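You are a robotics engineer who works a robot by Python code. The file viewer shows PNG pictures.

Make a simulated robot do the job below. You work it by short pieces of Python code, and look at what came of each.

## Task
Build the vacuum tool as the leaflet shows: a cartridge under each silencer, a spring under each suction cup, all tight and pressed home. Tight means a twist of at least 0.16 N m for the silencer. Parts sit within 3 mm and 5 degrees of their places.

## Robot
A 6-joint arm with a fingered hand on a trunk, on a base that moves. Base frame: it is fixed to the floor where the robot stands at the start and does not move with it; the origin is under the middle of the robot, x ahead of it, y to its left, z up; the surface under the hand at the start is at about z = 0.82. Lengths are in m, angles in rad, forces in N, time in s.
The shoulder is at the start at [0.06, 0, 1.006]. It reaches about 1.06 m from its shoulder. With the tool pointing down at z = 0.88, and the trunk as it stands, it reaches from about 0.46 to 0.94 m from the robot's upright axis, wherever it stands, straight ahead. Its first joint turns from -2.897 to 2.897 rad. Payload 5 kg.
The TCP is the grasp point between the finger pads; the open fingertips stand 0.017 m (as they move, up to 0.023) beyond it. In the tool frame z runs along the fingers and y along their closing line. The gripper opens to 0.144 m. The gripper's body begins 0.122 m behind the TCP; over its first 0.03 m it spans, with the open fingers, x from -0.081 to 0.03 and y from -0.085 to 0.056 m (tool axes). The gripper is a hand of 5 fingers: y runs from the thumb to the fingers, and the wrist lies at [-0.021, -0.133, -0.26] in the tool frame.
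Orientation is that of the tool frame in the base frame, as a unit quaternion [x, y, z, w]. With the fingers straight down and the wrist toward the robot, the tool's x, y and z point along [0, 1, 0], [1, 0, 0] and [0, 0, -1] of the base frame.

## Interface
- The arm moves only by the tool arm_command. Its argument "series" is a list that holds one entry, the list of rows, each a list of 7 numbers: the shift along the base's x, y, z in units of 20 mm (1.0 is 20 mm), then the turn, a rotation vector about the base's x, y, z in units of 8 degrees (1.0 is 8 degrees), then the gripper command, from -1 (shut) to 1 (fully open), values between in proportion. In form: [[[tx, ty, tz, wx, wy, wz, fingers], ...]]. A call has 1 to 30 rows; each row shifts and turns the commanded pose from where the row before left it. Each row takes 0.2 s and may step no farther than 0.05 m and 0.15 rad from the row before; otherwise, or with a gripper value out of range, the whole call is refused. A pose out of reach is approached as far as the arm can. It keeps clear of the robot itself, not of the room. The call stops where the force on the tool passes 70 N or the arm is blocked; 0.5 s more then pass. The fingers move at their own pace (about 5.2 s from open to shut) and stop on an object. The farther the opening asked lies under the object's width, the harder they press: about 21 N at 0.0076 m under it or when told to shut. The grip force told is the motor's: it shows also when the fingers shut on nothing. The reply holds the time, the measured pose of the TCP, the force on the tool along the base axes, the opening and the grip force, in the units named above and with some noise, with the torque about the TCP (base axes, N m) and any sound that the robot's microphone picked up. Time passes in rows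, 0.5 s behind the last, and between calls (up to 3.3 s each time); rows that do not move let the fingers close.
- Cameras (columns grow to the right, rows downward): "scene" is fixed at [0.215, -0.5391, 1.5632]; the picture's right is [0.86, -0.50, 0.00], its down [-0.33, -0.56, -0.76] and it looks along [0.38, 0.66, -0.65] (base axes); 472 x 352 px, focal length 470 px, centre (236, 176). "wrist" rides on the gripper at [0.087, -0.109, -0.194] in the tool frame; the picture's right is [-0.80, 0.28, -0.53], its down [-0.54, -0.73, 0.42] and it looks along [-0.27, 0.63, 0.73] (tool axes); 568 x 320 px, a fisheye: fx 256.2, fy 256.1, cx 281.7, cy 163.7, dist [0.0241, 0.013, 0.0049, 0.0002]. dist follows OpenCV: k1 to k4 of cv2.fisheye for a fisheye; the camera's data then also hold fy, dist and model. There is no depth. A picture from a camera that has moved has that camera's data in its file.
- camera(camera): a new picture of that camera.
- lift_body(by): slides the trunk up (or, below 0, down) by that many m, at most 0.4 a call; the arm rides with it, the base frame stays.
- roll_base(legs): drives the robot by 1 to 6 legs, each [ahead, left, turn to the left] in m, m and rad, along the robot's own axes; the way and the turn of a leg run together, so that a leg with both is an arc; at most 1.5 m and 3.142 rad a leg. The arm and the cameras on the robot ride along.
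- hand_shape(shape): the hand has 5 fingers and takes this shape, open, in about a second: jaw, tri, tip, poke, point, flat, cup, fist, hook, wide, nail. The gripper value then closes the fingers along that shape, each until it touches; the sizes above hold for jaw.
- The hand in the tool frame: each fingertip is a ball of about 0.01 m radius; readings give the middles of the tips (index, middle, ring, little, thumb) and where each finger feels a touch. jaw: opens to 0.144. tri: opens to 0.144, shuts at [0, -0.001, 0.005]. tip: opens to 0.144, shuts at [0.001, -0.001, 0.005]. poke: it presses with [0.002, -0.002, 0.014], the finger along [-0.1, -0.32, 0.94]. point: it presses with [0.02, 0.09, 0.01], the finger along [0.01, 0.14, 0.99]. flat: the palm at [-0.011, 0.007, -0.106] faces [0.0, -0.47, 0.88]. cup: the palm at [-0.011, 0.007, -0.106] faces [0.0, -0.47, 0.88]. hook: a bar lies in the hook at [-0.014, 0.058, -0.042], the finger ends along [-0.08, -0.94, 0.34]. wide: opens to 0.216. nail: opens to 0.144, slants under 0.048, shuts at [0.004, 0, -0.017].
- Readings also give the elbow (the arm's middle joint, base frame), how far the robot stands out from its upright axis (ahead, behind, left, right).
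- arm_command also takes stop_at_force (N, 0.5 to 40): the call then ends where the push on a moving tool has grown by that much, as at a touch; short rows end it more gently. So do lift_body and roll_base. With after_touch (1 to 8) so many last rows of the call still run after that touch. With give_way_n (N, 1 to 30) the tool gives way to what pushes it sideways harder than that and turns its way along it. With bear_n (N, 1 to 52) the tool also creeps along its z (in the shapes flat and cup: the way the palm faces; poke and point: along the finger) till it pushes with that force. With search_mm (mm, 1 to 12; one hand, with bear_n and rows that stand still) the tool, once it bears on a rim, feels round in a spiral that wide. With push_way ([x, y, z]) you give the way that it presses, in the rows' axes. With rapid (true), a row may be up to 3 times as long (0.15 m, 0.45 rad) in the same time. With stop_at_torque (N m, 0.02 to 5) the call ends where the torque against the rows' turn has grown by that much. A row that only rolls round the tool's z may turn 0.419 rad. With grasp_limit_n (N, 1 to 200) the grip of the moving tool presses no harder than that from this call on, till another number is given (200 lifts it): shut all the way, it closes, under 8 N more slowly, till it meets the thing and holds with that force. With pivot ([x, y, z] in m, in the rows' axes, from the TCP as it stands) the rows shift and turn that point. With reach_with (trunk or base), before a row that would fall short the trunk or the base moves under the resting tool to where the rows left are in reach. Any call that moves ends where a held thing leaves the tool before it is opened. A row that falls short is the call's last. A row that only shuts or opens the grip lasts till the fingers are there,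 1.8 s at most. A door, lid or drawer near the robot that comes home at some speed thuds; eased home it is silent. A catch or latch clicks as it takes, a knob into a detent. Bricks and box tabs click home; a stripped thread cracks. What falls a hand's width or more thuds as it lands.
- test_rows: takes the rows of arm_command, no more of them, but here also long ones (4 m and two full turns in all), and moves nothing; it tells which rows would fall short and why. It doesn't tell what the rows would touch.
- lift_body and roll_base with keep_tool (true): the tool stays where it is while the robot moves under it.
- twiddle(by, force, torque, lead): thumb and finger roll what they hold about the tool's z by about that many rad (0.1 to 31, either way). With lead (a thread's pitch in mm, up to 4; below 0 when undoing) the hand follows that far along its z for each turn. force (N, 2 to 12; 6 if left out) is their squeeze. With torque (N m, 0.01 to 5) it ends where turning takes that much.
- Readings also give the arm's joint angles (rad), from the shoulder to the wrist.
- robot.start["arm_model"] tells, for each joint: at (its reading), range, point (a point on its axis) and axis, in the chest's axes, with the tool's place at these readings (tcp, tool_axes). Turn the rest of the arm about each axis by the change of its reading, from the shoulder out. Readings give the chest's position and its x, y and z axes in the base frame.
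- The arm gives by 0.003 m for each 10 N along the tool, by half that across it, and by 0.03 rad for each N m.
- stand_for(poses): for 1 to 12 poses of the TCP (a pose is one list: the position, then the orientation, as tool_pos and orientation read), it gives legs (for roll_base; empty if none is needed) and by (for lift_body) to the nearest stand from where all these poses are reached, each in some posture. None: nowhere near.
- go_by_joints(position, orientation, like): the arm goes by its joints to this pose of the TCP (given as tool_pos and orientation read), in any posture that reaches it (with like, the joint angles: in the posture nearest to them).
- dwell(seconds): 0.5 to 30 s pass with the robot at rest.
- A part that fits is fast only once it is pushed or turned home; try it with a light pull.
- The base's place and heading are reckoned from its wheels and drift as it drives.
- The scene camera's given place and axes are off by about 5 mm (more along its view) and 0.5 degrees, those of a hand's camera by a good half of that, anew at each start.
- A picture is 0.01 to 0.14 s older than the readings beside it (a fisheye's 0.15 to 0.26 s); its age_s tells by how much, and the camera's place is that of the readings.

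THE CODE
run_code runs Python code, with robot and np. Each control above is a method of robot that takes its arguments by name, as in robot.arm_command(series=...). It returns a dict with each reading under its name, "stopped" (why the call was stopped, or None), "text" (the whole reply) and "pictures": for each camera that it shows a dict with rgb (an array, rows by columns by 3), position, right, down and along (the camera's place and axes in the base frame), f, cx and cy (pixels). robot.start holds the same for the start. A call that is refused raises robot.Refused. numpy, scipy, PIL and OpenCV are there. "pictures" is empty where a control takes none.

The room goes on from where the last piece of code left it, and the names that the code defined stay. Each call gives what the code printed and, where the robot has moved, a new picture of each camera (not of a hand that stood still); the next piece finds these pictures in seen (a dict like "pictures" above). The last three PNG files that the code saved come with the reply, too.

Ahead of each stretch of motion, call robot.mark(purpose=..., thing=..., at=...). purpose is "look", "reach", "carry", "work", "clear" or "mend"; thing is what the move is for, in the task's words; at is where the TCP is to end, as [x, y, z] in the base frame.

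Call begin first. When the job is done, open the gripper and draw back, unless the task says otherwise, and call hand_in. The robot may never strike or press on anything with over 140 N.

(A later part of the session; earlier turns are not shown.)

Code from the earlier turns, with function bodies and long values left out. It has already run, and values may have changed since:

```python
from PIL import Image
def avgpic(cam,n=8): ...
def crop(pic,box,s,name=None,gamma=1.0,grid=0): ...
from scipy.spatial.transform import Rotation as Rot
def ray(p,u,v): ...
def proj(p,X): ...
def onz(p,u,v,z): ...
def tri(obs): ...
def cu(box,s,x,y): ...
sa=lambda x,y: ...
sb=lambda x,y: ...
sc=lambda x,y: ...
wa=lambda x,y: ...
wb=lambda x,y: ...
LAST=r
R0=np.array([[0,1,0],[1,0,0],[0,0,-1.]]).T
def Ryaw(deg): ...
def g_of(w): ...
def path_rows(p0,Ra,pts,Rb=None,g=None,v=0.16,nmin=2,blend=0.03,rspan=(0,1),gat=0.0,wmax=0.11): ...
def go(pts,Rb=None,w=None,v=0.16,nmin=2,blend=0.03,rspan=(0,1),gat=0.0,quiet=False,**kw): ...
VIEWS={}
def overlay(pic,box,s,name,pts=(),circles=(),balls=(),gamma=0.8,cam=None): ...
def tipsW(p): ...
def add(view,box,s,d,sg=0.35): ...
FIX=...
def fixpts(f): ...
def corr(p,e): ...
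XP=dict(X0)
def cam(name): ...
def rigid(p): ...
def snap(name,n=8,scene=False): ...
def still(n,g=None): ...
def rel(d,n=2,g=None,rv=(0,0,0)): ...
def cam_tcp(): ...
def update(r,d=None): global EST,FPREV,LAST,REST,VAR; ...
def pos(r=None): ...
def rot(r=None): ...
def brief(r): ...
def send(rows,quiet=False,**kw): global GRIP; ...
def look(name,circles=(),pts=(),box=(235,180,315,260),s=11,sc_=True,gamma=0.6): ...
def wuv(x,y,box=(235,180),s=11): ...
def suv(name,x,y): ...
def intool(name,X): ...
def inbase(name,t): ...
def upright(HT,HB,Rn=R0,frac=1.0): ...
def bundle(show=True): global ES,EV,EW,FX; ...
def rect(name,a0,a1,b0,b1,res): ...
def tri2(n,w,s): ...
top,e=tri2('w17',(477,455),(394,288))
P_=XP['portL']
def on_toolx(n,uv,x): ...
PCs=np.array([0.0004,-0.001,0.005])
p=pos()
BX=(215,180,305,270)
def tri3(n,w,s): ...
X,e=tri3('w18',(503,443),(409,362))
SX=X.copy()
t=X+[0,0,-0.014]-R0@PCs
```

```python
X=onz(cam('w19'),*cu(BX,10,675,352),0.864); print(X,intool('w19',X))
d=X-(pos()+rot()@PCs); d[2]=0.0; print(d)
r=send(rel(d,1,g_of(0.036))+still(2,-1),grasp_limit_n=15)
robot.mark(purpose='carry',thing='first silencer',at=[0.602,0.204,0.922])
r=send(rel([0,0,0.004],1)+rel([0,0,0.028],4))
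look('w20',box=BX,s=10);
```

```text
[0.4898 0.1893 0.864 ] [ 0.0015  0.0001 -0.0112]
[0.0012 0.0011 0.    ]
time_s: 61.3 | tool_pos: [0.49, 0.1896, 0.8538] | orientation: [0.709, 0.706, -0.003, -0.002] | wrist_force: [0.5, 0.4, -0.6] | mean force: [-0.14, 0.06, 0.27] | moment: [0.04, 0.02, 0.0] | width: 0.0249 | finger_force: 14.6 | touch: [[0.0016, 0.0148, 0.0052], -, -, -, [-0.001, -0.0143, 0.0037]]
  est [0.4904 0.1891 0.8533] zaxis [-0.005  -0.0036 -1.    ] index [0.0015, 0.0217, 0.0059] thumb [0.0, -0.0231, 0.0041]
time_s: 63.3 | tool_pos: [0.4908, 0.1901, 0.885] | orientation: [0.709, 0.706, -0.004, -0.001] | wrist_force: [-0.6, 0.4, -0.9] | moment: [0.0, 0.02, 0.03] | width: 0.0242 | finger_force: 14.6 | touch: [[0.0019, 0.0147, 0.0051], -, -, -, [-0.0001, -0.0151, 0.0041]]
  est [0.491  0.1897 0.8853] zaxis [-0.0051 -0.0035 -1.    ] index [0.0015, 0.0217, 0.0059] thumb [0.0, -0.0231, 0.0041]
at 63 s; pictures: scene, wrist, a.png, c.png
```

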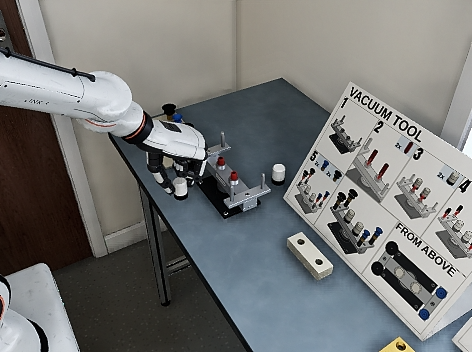

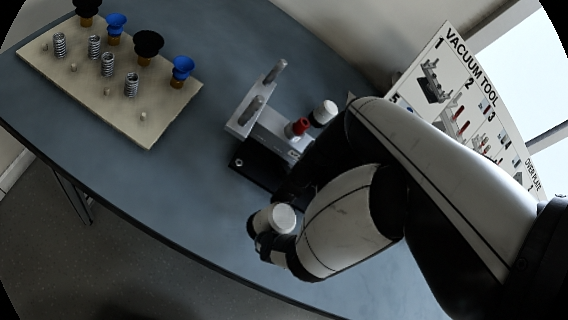

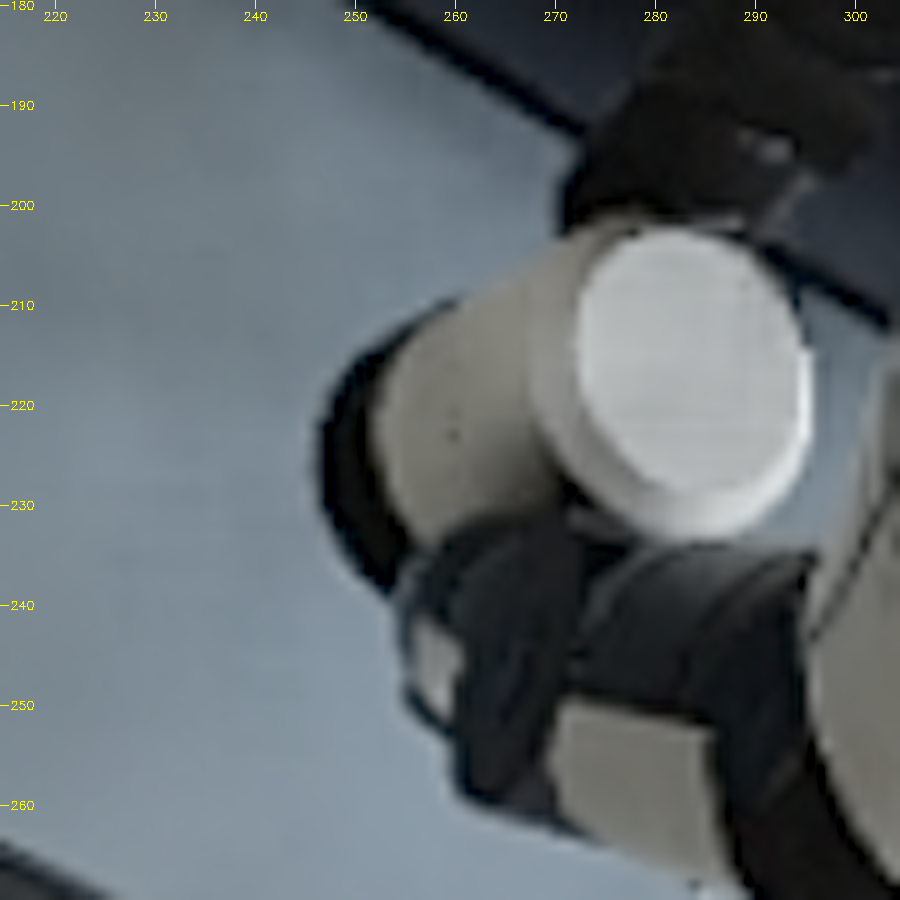

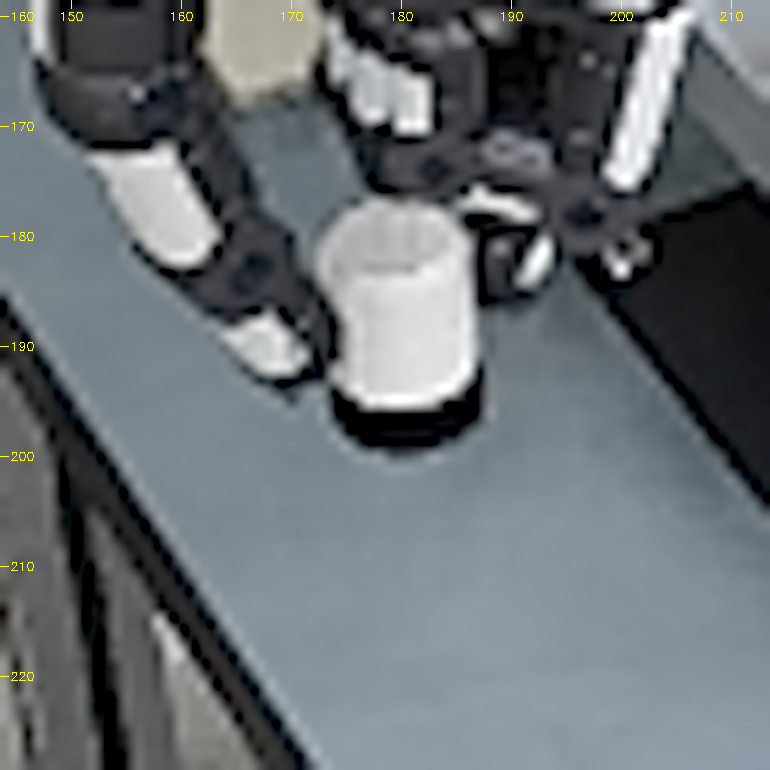

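```python
n='w20'
top,e=tri3(n,(690,358),(394,240)); HT=intool(n,top); print(top,e,HT)
HB=HT+np.array([0.0001,0.0005,0.0415])
Rt=upright(HT,HB,frac=0.5)
tgt=XP['portL']+[0,0,0.019]-Rt@HB; print(tgt)
p=pos()
r=go([[p[0],p[1],0.965],[tgt[0],tgt[1],0.965],tgt],Rt,blend=[0.04,0.015],v=0.12)
look('w21',circles=[(XP['portL'],0.011),(pos()+rot()@HB,0.015),(pos()+rot()@HT,0.012)],box=BX,s=10); print(pos()+rot()@HB)
```

```text
[0.4913 0.1901 0.8976] [np.float64(0.5), np.float64(0.5)] [ 0.0003  0.0003 -0.0123]
[0.6001 0.2042 0.9399]
time_s: 67.0 | tool_pos: [0.5999, 0.2045, 0.9398] | orientation: [0.708, 0.706, 0.0, 0.0] | wrist_force: [-0.4, 0.2, -0.6] | moment: [0.02, -0.02, 0.0] | width: 0.0246 | finger_force: 15.2 | touch: [[0.0007, 0.0151, 0.0048], -, -, -, [0.0006, -0.0152, 0.0042]]
  est [0.5998 0.2042 0.94  ] zaxis [-0.0006 -0.0017 -1.    ] index [0.0015, 0.0217, 0.0059] thumb [0.0, -0.0231, 0.0041]
[0.6006 0.2046 0.9108]
at 67 s; pictures: scene, wrist, a.png, c.png
```

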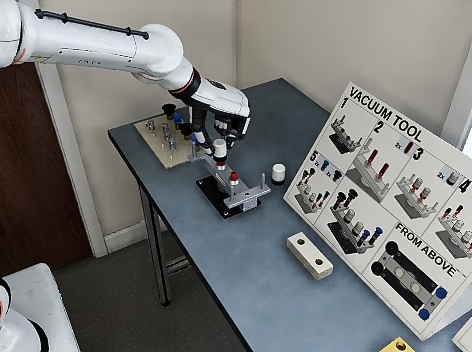

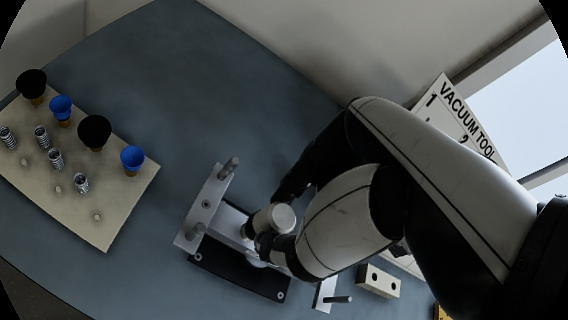

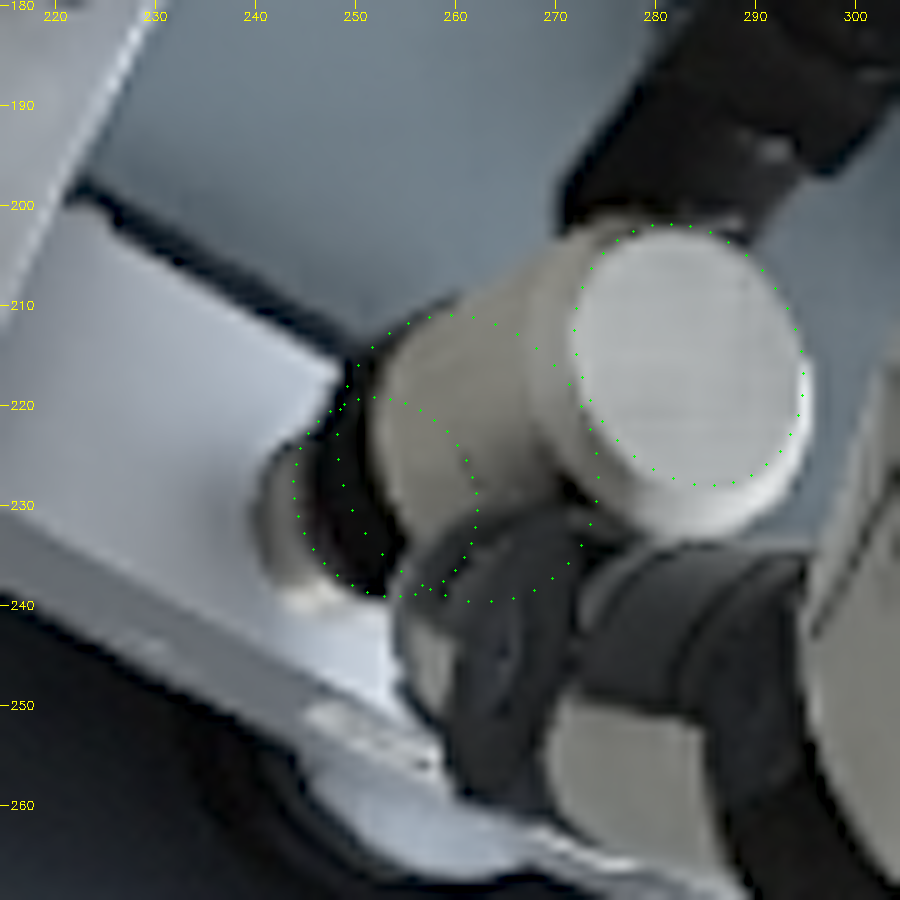

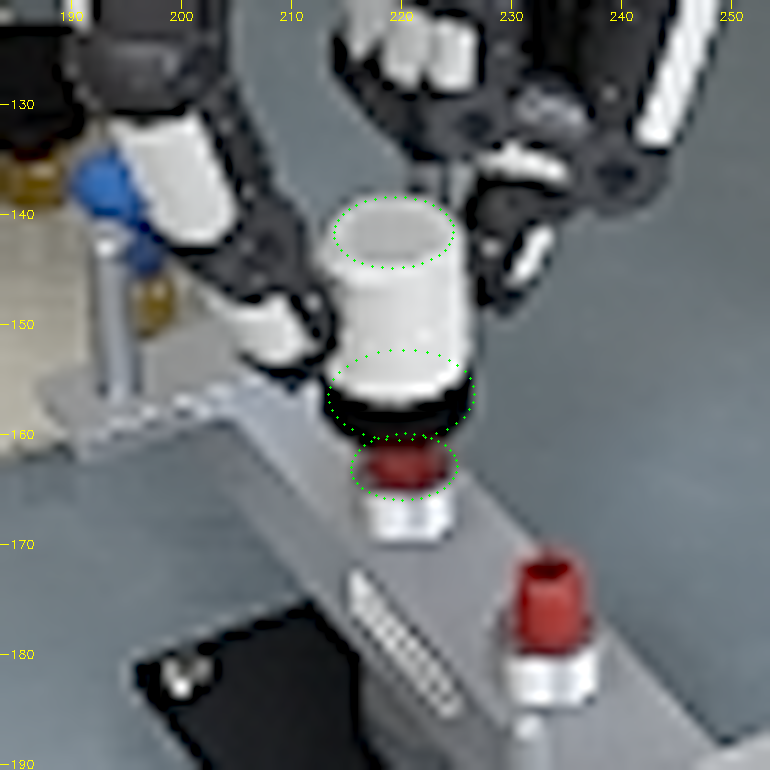

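```python
r=send(rel([0.0004,-0.0002,-0.005],1)+rel([0,0,-0.010],2)+rel([0,0,-0.016],8),stop_at_force=4)
look('w22',circles=[(XP['portL']-[0,0,0.01],0.011),(pos()+rot()@HB,0.0155),(pos()+rot()@HT,0.012)],box=BX,s=10); print(pos()+rot()@HB)
```

```text
time_s: 69.3 | tool_pos: [0.6011, 0.2044, 0.9184] | orientation: [0.708, 0.706, 0.0, 0.0] | wrist_force: [1.9, -2.1, 0.0] | moment: [0.04, 0.01, 0.01] | width: 0.0251 | finger_force: 15.2 | touch: [[0.0008, 0.0152, 0.0046], -, -, -, [0.0001, -0.0138, 0.0028]] | stopped in row 9: the force on the tool changed by as much as was asked; the commanded pose now lies on the row's line, as far along as the tool got
  est [0.6016 0.2038 0.9185] zaxis [ 0.0012 -0.0021 -1.    ] index [0.0015, 0.0217, 0.0059] thumb [0.0, -0.0231, 0.0041]
[0.6024 0.2042 0.8893]
at 69 s; pictures: scene, wrist, a.png, c.png
```

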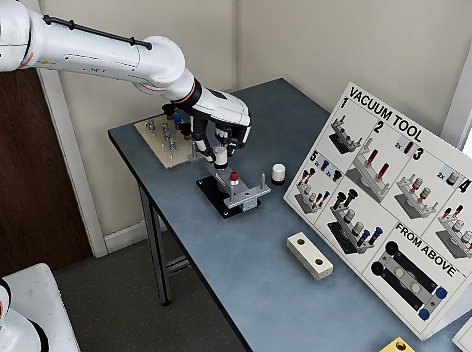

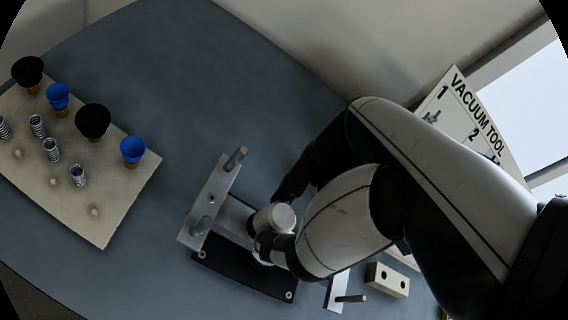

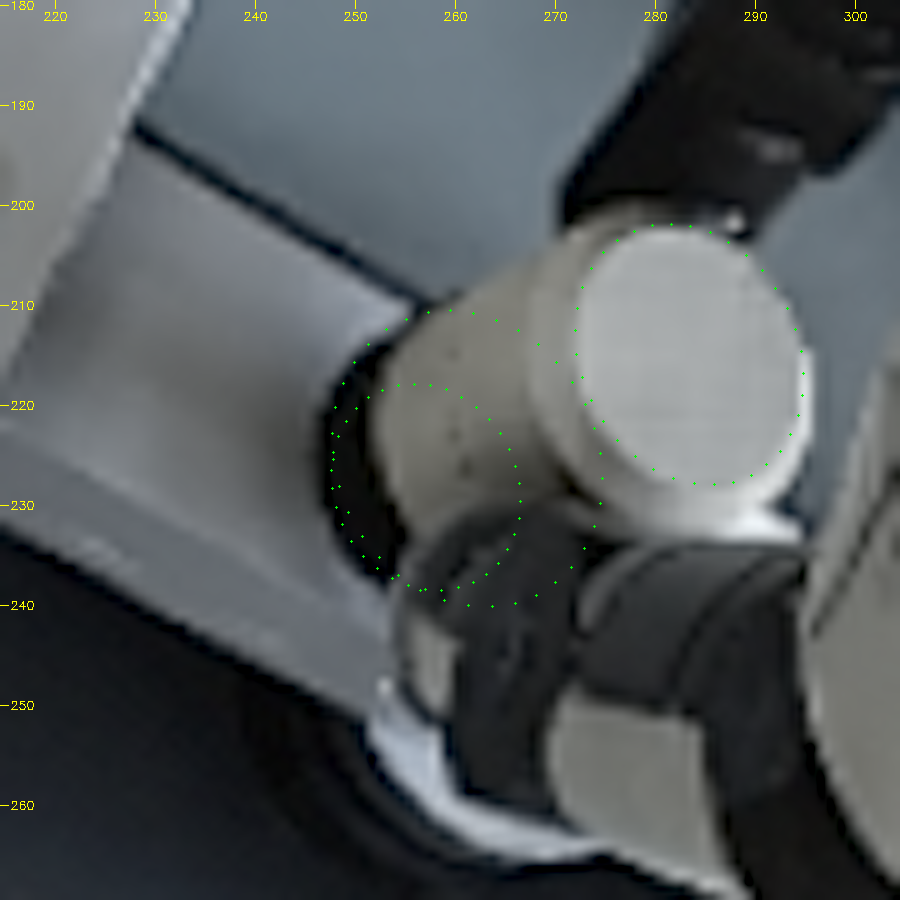

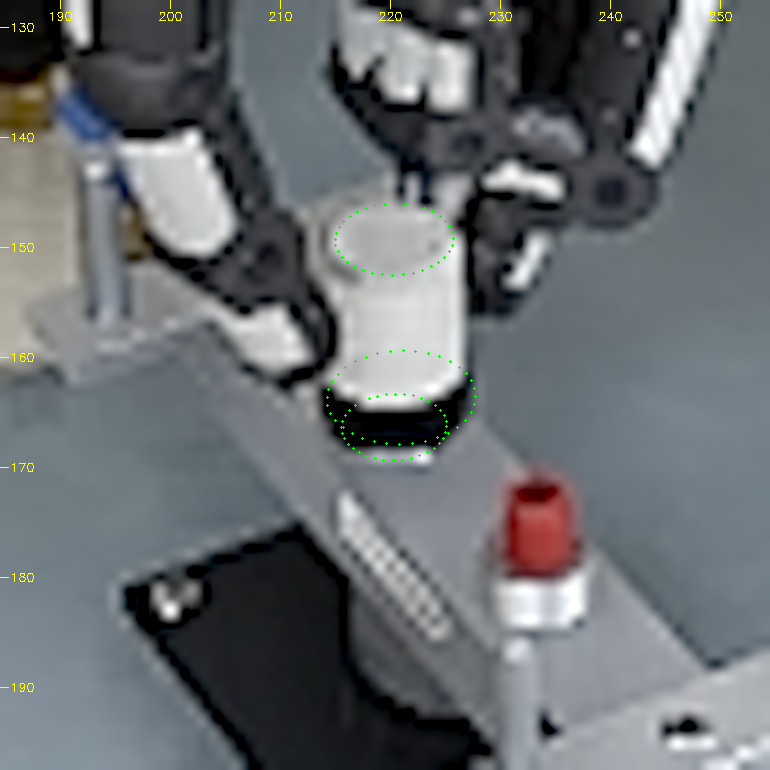

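```python
robot.mark(purpose='work',thing='first silencer',at=[0.6015,0.204,0.913])
r=robot.twiddle(by=6.28,force=8,torque=0.2,lead=1.5); update(r); brief(r); GRIP=g_of(r['width'])
look('w23',circles=[(XP['portL']-[0,0,0.01],0.011),(pos()+rot()@HB,0.0155),(pos()+rot()@HT,0.012)],box=BX,s=10); print(pos()+rot()@HB)
```

```text
time_s: 89.8 | tool_pos: [0.601, 0.205, 0.9168] | orientation: [0.708, 0.706, 0.0, 0.0] | wrist_force: [0.1, 0.2, -0.3] | moment: [0.01, 0.03, -0.02] | width: 0.0313 | finger_force: 0.0 | fingers rolled: 6.336 | strokes: 10
  est [0.6014 0.2051 0.9171] zaxis [-0.0008 -0.002  -1.    ] index [0.0094, 0.0242, 0.0054] thumb [-0.0075, -0.0251, 0.0038]
[0.6022 0.2054 0.8879]
at 90 s; pictures: scene, wrist, a.png, c.png
```

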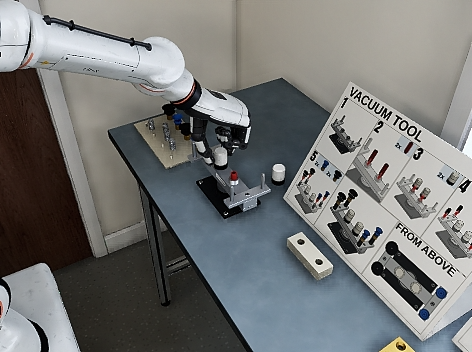

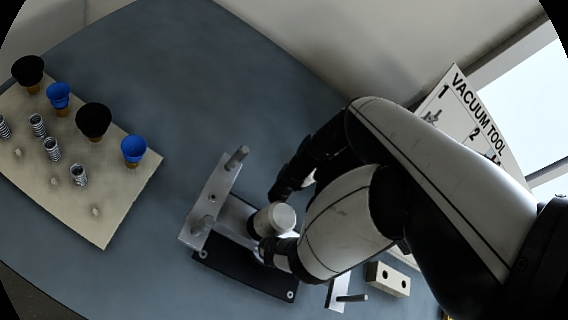

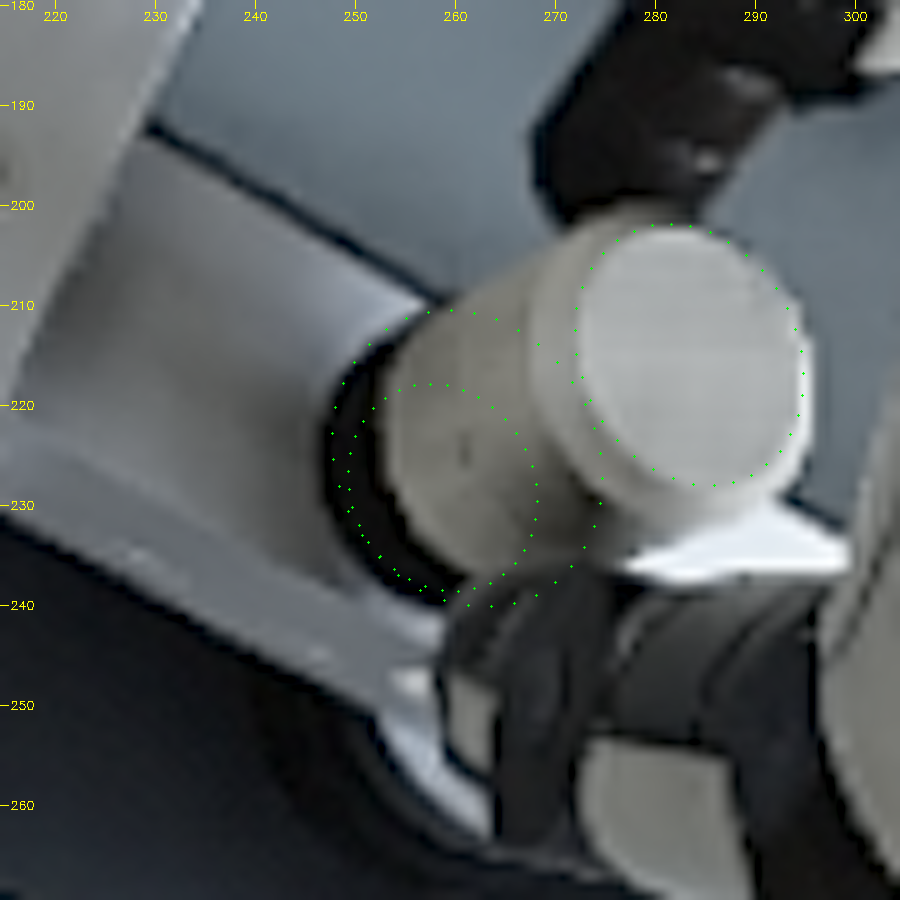

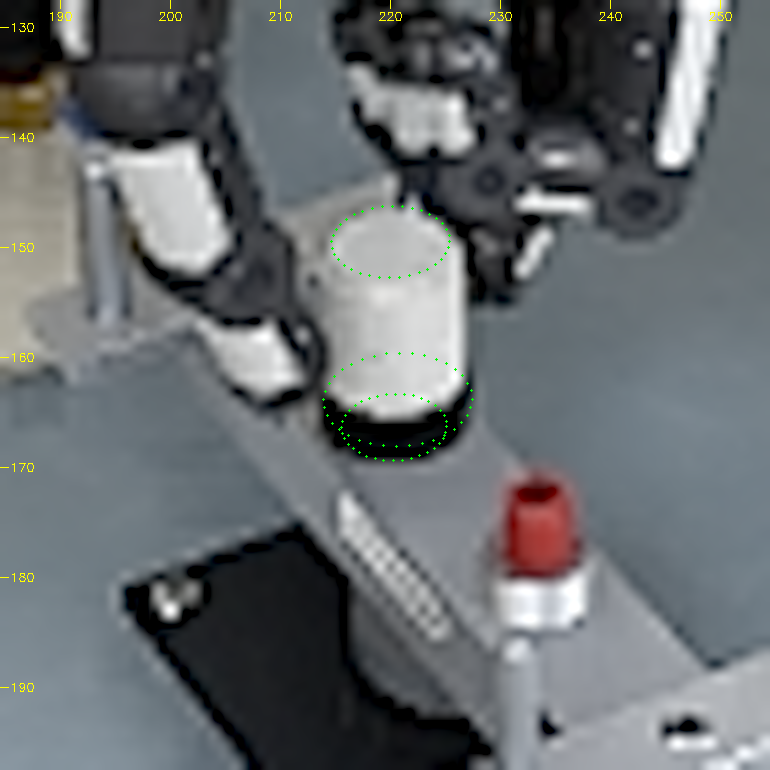

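```python
r=robot.twiddle(by=19,force=8,torque=0.22,lead=1.5); update(r); brief(r); GRIP=g_of(r['width'])
look('w24',circles=[(XP['portL']-[0,0,0.01],0.011),(pos()+rot()@HB,0.0155),(pos()+rot()@HT,0.012)],box=BX,s=10); print(pos()+rot()@HB)
```

```text
time_s: 159.8 | tool_pos: [0.5973, 0.1931, 0.9094] | orientation: [1.0, 0.019, -0.004, 0.0] | wrist_force: [-0.5, -3.1, 1.9] | mean force: [-0.12, -2.51, 0.16] | moment: [-0.07, 0.02, -0.02] | width: 0.0828 | finger_force: 9.0 | touch: [[0.0005, 0.0547, 0.0067], -, -, -, [0.0014, -0.0263, 0.0032]] | fingers rolled: 12.654 | strokes: 16 | stopped: the grip shut on nothing
  est [0.5972 0.193  0.909 ] zaxis [-0.0092 -0.     -1.    ] index [-0.0002, 0.0626, 0.0057] thumb [0.0004, -0.0355, 0.0047]
[0.5974 0.1922 0.8798]
at 168 s; pictures: scene, wrist, a.png, c.png
```

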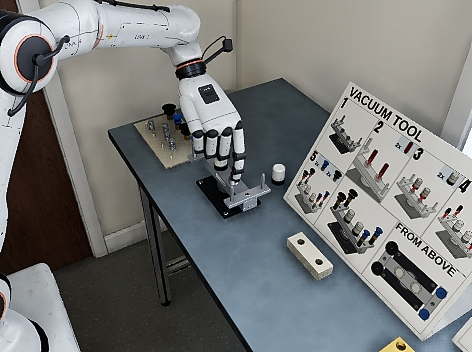

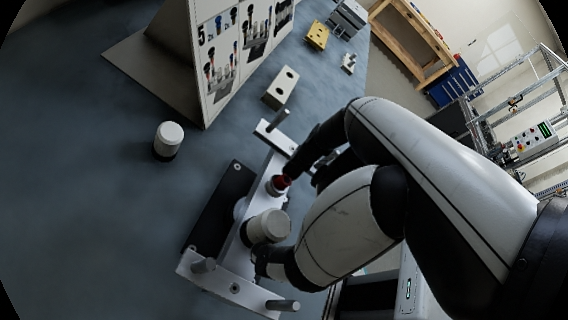

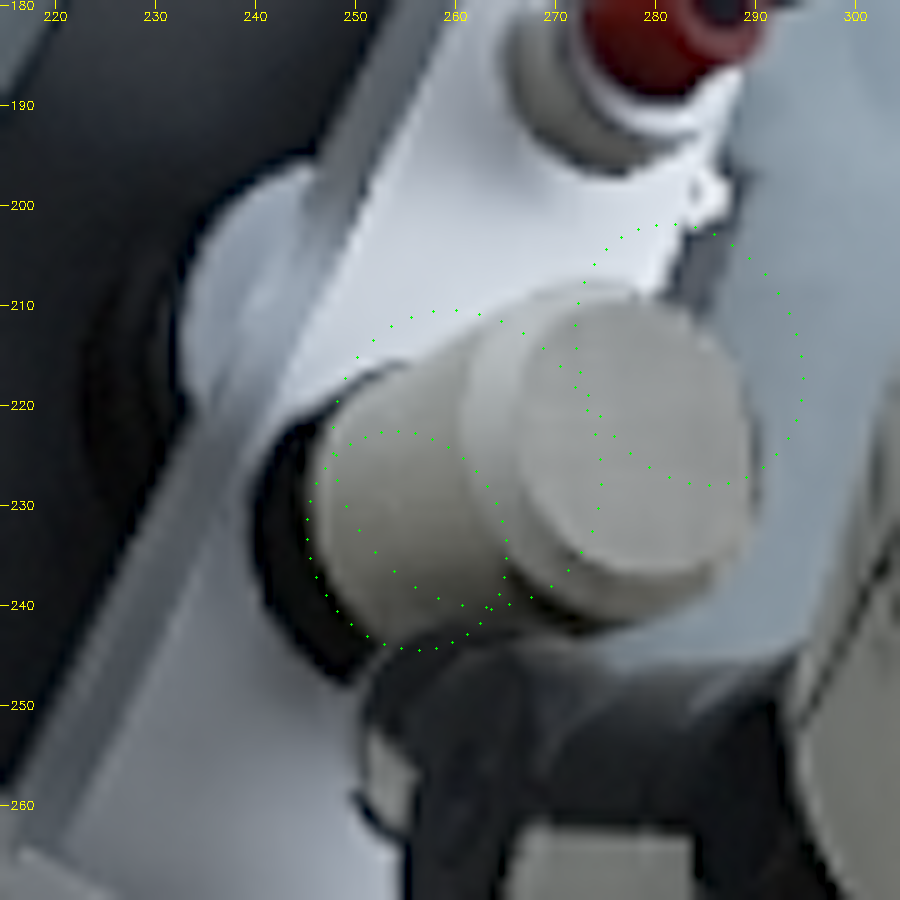

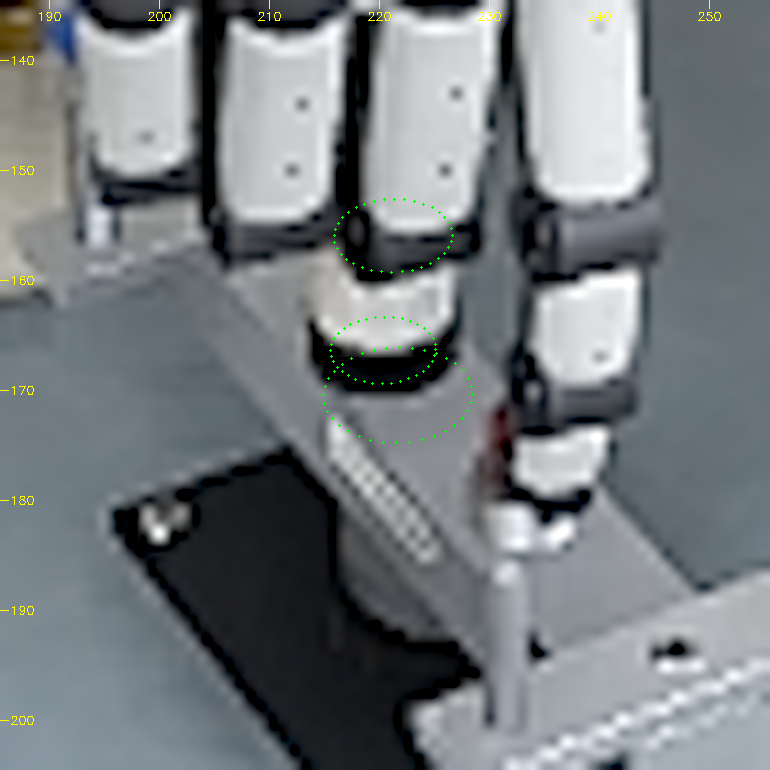

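```python
print(LAST['text'])
def z_on_axis(c,uv,xy):
    o,d=ray(c,*uv); s=((np.array(xy[:2])-o[:2])@d[:2])/(d[:2]@d[:2]); X=o+s*d; return X
for n,w in (('w22',(688,356)),('w23',(689,358)),('w24',(637,437))):
    print(n,z_on_axis(cam(n),cu(BX,10,*w),XP['portL']))
overlay(VIEWS['w24'],(145,95,325,320),5,'a.png',pts=[XP[k] for k in FIX]+[XP['silF_top'],XP['portR']+[0,0,0.015]],cam=cam('w24'),gamma=0.7)
ims=[crop(VIEWS[n+'_s'],(205,140,245,190),10,None,0.7,10) for n in('w17','w22','w23','w24')]
Image.fromarray(np.hstack(ims)).save('b.png')
```

```text
time_s: 159.8
tool_pos: [0.5973, 0.1931, 0.9094]
orientation: [1.0, 0.019, -0.004, 0.0]
wrist_force: [-0.5, -3.1, 1.9]
mean force: [-0.12, -2.51, 0.16]
moment: [-0.07, 0.02, -0.02]
width: 0.0828
finger_force: 9.0
shape: tip
fingertips: [[-0.0002, 0.0626, 0.0057], [-0.0115, -0.0049, -0.0806], [-0.0353, -0.0084, -0.091], [-0.0514, -0.0088, -0.0991], [0.0004, -0.0355, 0.0047]]
touch: [[0.0005, 0.0547, 0.0067], -, -, -, [0.0014, -0.0263, 0.0032]]
joint angles: [-0.564, 0.527, 0.0, 1.436, -1.143, 1.88, 1.613]
elbow: [0.2374, 0.1132, 1.2919]
trunk travel left (down, up): [-0.415, 0.175]
robot x, y, heading: [0.0003, 0.0049, -0.002]
stands out: [0.699, 0.319, 0.381, 0.319]
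chest position: [0.0009, 0.0012, 1.0069]
chest axes: [[1.0, 0.0, -0.0011], [0.0, 1.0, -0.001], [0.0011, 0.001, 1.0]]
fingers rolled: 12.654
strokes: 16
stopped: the grip shut on nothing
w22 [0.6009 0.2049 0.9315]
w23 [0.6014 0.2054 0.929 ]
w24 [0.6009 0.2044 0.924 ]
at 168 s; pictures: a.png, b.png
```

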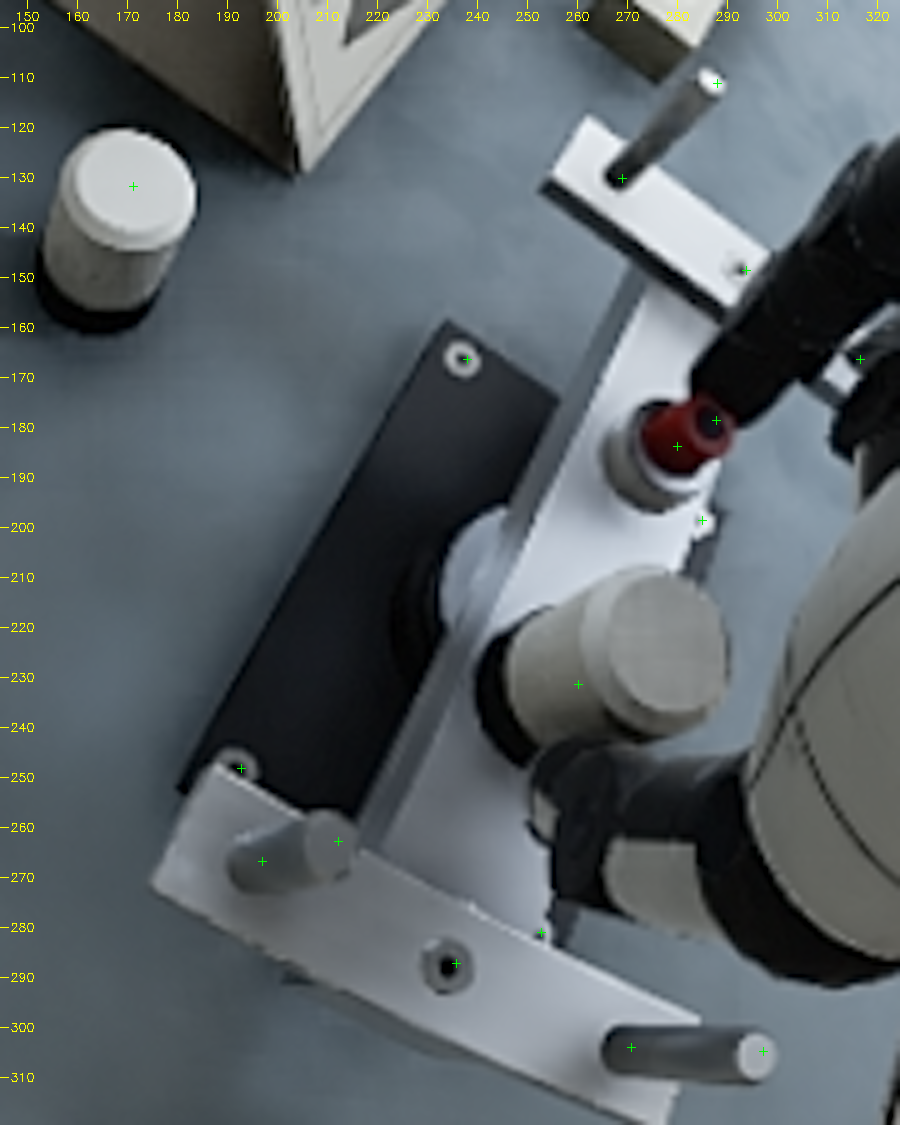

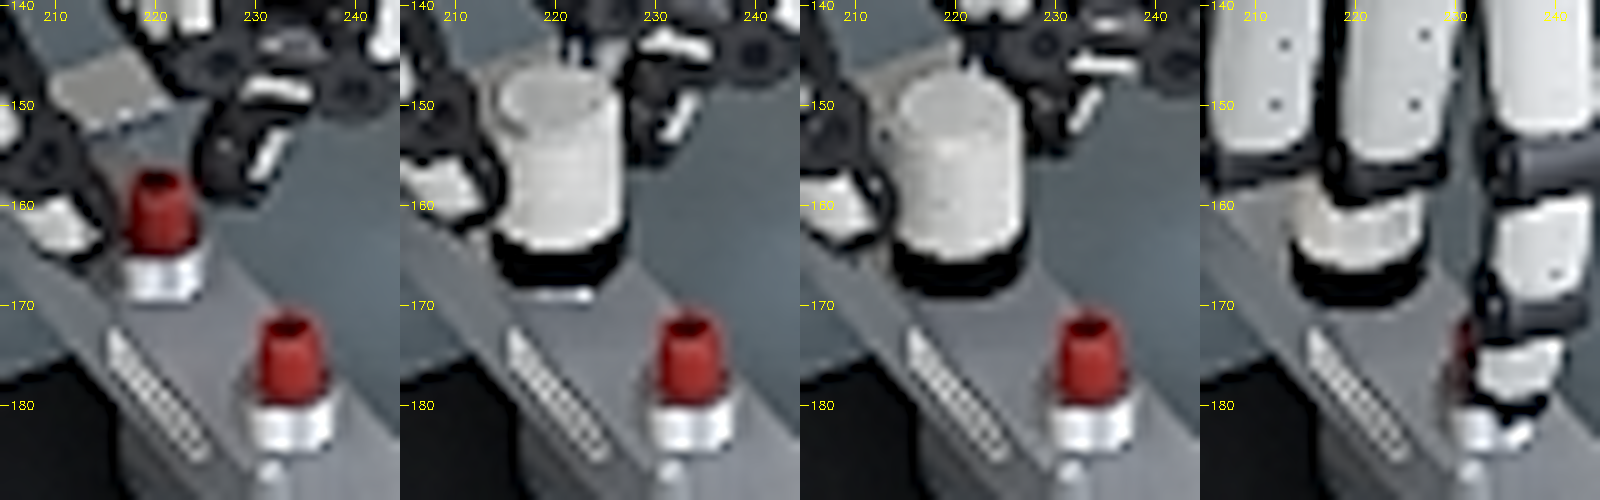

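```python
add('w24',(145,95),5,dict(postFR_top=(711,81,.4),screwR=(742,269,.5),baseFR=(462,358),screwL=(447,966),postNL_top=(756,1056,.4),postFL_top=(330,843,.5),silF_top=(134,180,.5)))
PL=XP['portL']; PCs=np.array([0.0007,-0.0003,0.005]); Rt=Ryaw(-10)
t=np.array([PL[0]+0.0003,PL[1],0.910])-Rt@PCs
robot.mark(purpose='mend',thing='first silencer',at=list(t))
p=pos(); GRIP=g_of(0.093)
r=send(still(1),grasp_limit_n=200)
p=pos()
rows=path_rows(p,rot(),[[p[0]+0.002,p[1],0.949]],None,None,v=0.08)
rows+=path_rows([p[0]+0.002,p[1],0.949],rot(),[[t[0],t[1],0.947]],Rt,g_of(0.042),v=0.08,wmax=0.14)
r=send(rows)
look('w25',circles=[(np.r_[PL[:2],0.924],0.012),(np.r_[PL[:2],0.882],0.016)],box=BX,s=10);
```

```text
time_s: 169.9 | tool_pos: [0.5971, 0.1947, 0.9089] | orientation: [1.0, 0.019, -0.003, -0.001] | wrist_force: [0.2, -0.5, -0.6] | mean force: [0.08, -1.04, -0.01] | moment: [0.02, -0.01, 0.02] | width: 0.0992 | finger_force: 0.1 | touch: [[0.0004, 0.0561, 0.0066], -, -, -, -]
  est [0.5968 0.1934 0.9093] zaxis [-0.0088  0.0017 -1.    ] index [0.0001, 0.0639, 0.0054] thumb [-0.0005, -0.0579, 0.0041]
time_s: 174.3 | tool_pos: [0.6012, 0.2035, 0.947] | orientation: [0.766, 0.642, -0.001, -0.003] | wrist_force: [0.9, 0.6, 0.3] | moment: [-0.02, 0.03, 0.03] | width: 0.038 | finger_force: 0.0
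  est [0.6016 0.2035 0.9466] zaxis [-0.0037  0.0013 -1.    ] index [-0.0002, 0.0312, 0.0069] thumb [0.0001, -0.0325, 0.0048]
at 174 s; pictures: scene, wrist, a.png, c.png
```

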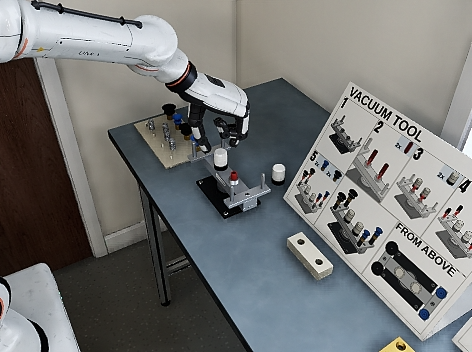

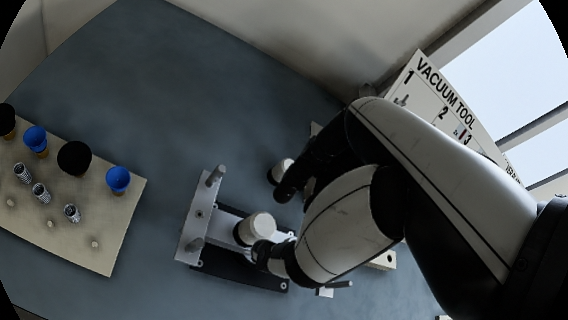

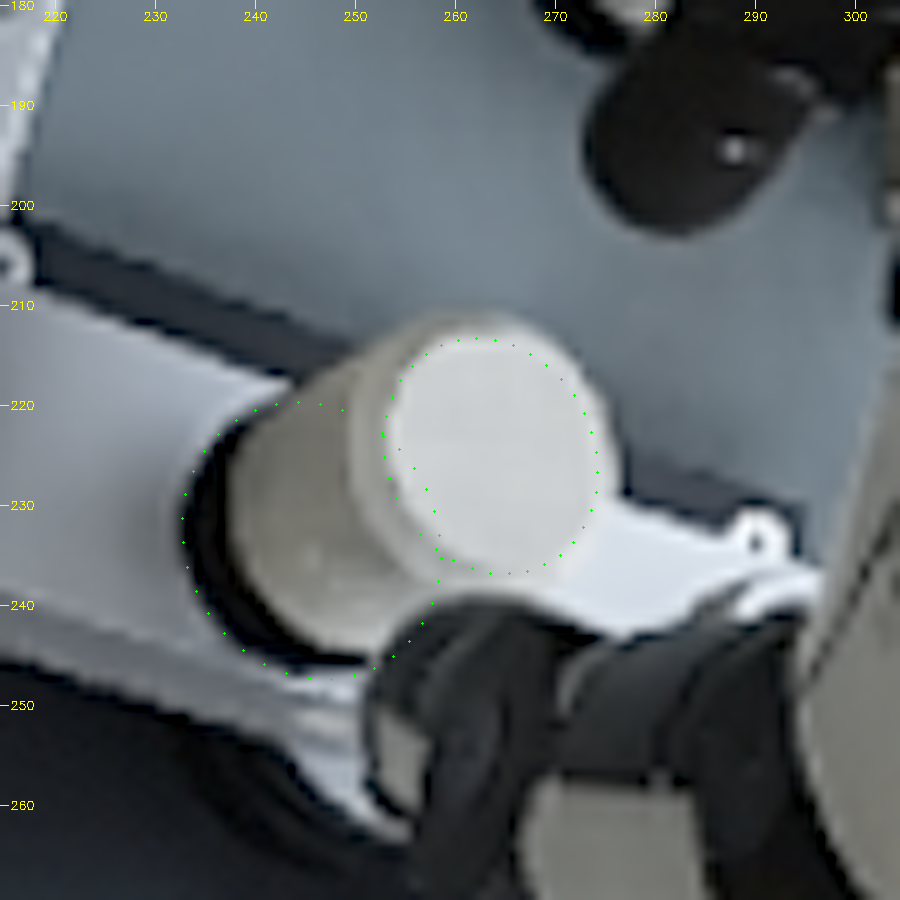

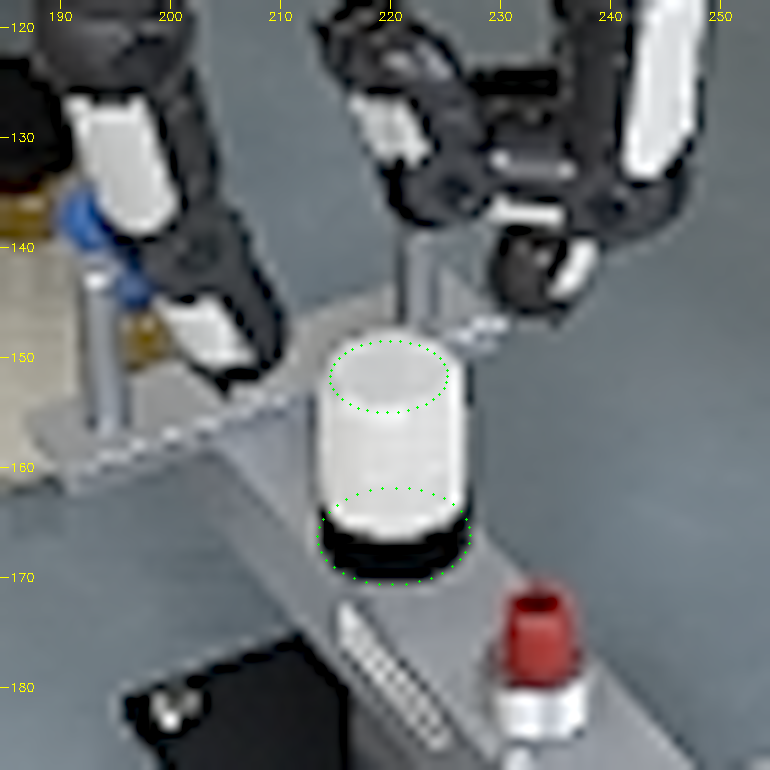

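```python
r=go(t,Rt,v=0.06)
robot.mark(purpose='work',thing='first silencer',at=list(t))
d=np.r_[PL[:2]+[0.0003,0],0.91]-(pos()+rot()@PCs); d[2]=0; print(d)
r=send(rel(d,1,g_of(0.035))+still(2,-1),grasp_limit_n=200)
def yaw(): return np.degrees(Rot.from_matrix(rot()@R0.T).as_rotvec()[2])
print(yaw())
r=send(rel([0,0,0],12,rv=[0,0,-0.36]),stop_at_torque=0.22); print(yaw())
look('w26',box=BX,s=10);
```

```text
time_s: 175.5 | tool_pos: [0.5999, 0.2045, 0.9159] | orientation: [0.767, 0.642, -0.001, -0.003] | wrist_force: [0.7, -0.5, -0.7] | moment: [0.02, -0.01, -0.01] | width: 0.038 | finger_force: 0.0
  est [0.6009 0.2038 0.9152] zaxis [-0.0045  0.0025 -1.    ] index [-0.0002, 0.0312, 0.0069] thumb [0.0001, -0.0325, 0.0048]
[0.0003 0.     0.    ]
time_s: 177.4 | tool_pos: [0.6011, 0.2049, 0.9153] | orientation: [0.767, 0.642, -0.001, -0.002] | wrist_force: [2.3, 0.1, -0.7] | mean force: [1.91, -0.29, -0.08] | moment: [-0.04, -0.08, 0.0] | width: 0.0247 | finger_force: 20.4 | touch: [[-0.0003, 0.0166, 0.0072], -, -, -, [-0.0004, -0.0146, 0.0042]]
  est [0.6011 0.2041 0.9152] zaxis [-0.004   0.0005 -1.    ] index [0.0003, 0.0221, 0.0061] thumb [0.0001, -0.0212, 0.0042]
-10.094570454012635
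time_s: 179.9 | tool_pos: [0.6013, 0.206, 0.916] | orientation: [0.83, 0.558, 0.001, 0.002] | wrist_force: [0.5, 1.0, -0.7] | moment: [0.02, -0.03, 0.18] | width: 0.0236 | finger_force: 21.2 | touch: [[-0.0005, 0.0147, 0.006], -, -, -, [-0.0033, -0.0151, 0.0037]] | stopped in row 8: the torque grew by the amount asked; the commanded pose is now the measured one
  est [0.602  0.2054 0.9161] zaxis [ 0.0029 -0.0028 -1.    ] index [-0.0002, 0.021, 0.0042] thumb [-0.0042, -0.022, 0.0044]
-22.137171203882076
at 180 s; pictures: scene, wrist, a.png, c.png
```

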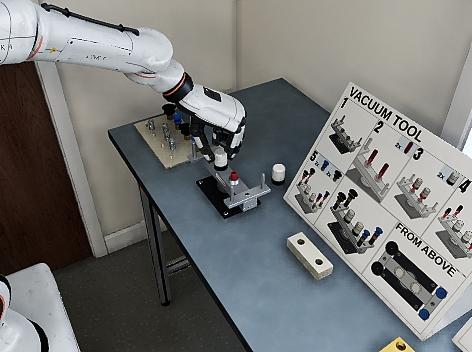

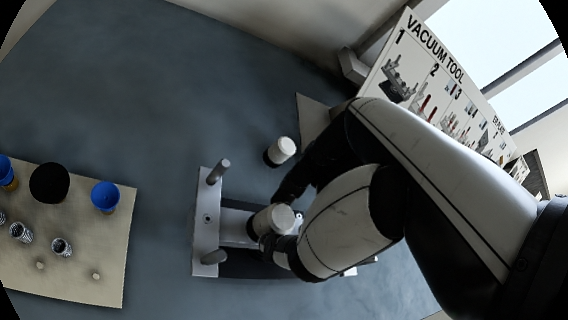

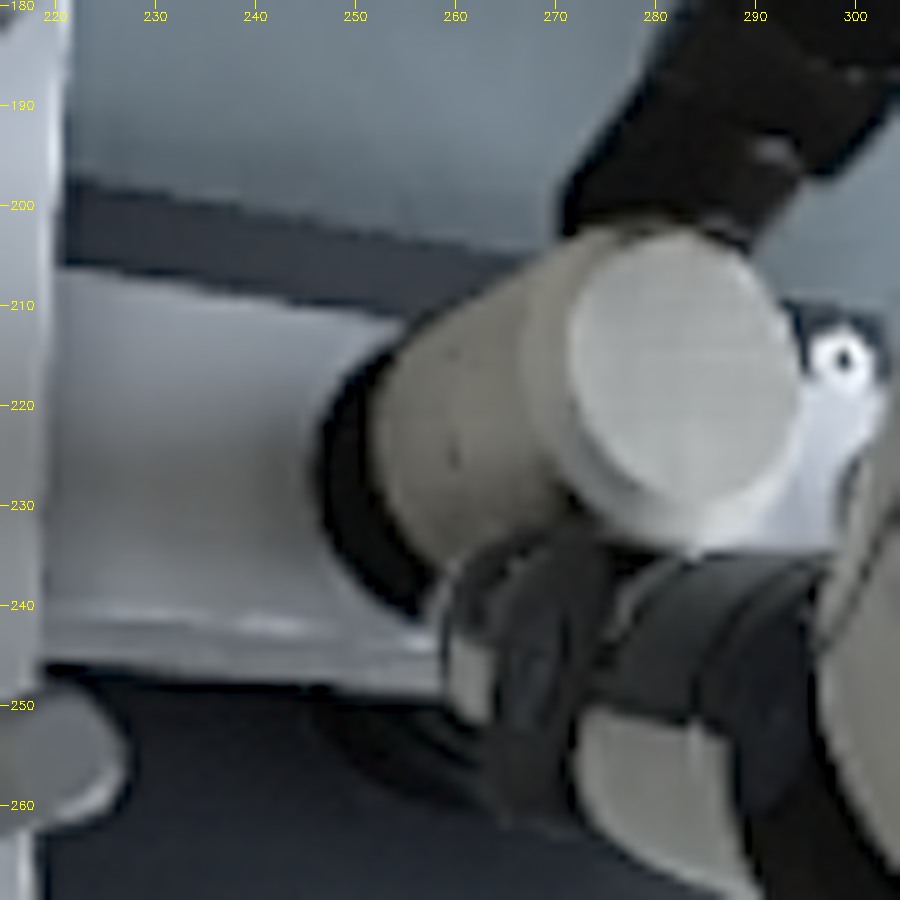

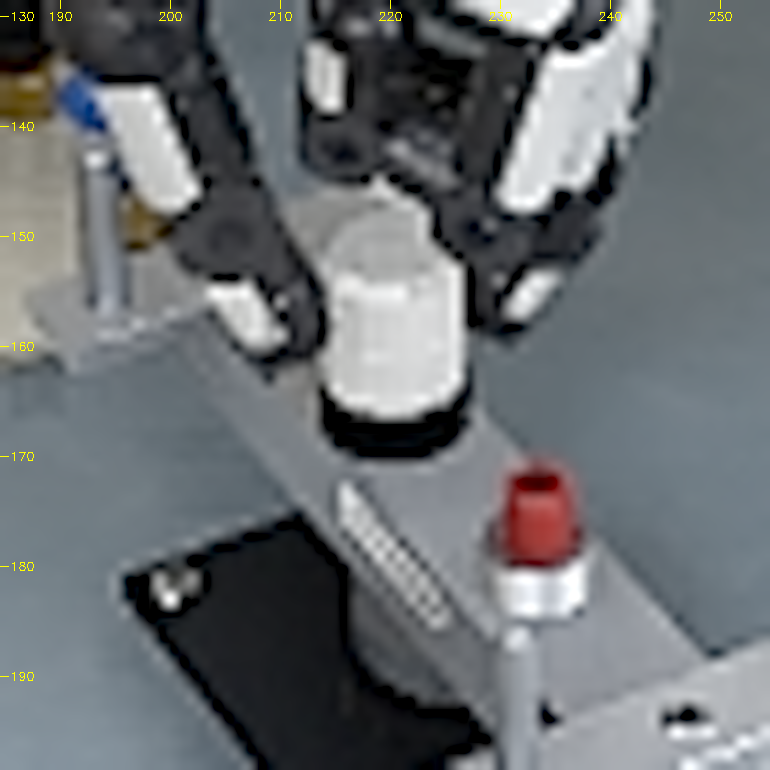

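```python
r=send(rel([0,0,0],3,rv=[0,0,-0.055])); print(yaw())
bundle(); print(XP['portR'],XP['portL'],XP['silF_top'])
```

```text
time_s: 180.8 | tool_pos: [0.6011, 0.2055, 0.9162] | orientation: [0.843, 0.537, 0.001, 0.002] | wrist_force: [-1.2, -1.2, 0.0] | moment: [-0.01, -0.01, 0.27] | width: 0.0233 | finger_force: 21.1 | touch: [[0.0009, 0.0155, 0.0058], -, -, -, [-0.0022, -0.0158, 0.003]]
  est [0.6021 0.205  0.916 ] zaxis [ 0.0052 -0.0036 -1.    ] index [0.0012, 0.0204, 0.0062] thumb [-0.0026, -0.0232, 0.0036]
-24.974462571333184
rms 0.518860556934027 tool res [ 0.2428  1.2212  0.0265  0.5026  0.4163  0.2826  0.2016 -1.5015 -0.1453  0.3325 -0.449   0.0113 -0.0976 -0.577 ]
ES [-0.0011 -0.0036 -0.0013  0.0025 -0.002   0.003 ]
EW [ 0.0014 -0.002   0.0026 -0.0025  0.0033  0.0022] [0.0006 0.0006 0.001  0.0017 0.0015 0.0023]
FX [0.6016 0.1744 0.0026 0.038  0.0877 0.9291 0.8885 0.03   0.8912 0.0392 0.0607 0.8289 0.8889]
sd [0.0004 0.0005 0.0026 0.0001 0.0002 0.001  0.0011 0.0002 0.001  0.0002 0.0002 0.0011 0.001 ]
{'c1top': array([-0.0003, -0.0012, -0.0058])}
[0.6017 0.1445 0.8912] [0.6016 0.2044 0.8912] [0.728  0.1513 0.8649]
at 181 s; pictures: scene, wrist
```

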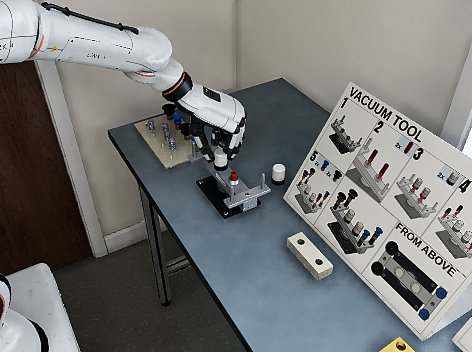

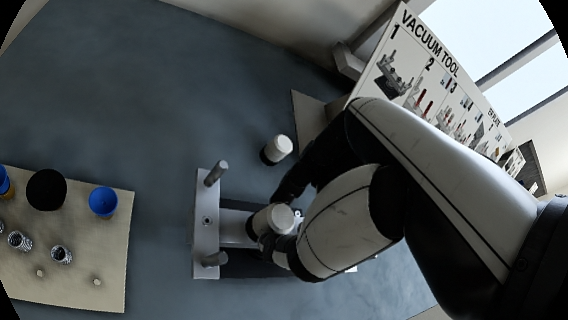

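```python
robot.mark(purpose='clear',thing='first silencer',at=[0.602,0.205,0.955])
r=send(still(1,g_of(0.042)),quiet=True)
X=XP['silF_top']; Rt=Ryaw(-33); t=X+[0,0,-0.0155]-Rt@PCs
robot.mark(purpose='reach',thing='second silencer',at=list(t))
p=pos()
r=go([[p[0],p[1],0.965],[t[0],t[1],0.96],t+[0,0,0.036]],Rt,blend=[0.02,0.045],rspan=(0.2,0.9),v=0.13)
look('w27',circles=[(X,0.012),(X-[0,0,0.042],0.016)],box=BX,s=10);
```

```text
time_s: 185.4 | tool_pos: [0.7279, 0.1513, 0.8891] | orientation: [0.878, 0.479, 0.001, -0.002] | wrist_force: [0.1, -0.7, -0.7] | moment: [0.02, -0.02, 0.04] | width: 0.0434 | finger_force: 0.1
  est [0.7282 0.151  0.8897] zaxis [ 0.0005  0.0029 -1.    ] index [0.0004, 0.0326, 0.0067] thumb [0.0002, -0.0321, 0.0037]
at 185 s; pictures: scene, wrist, a.png, c.png
```

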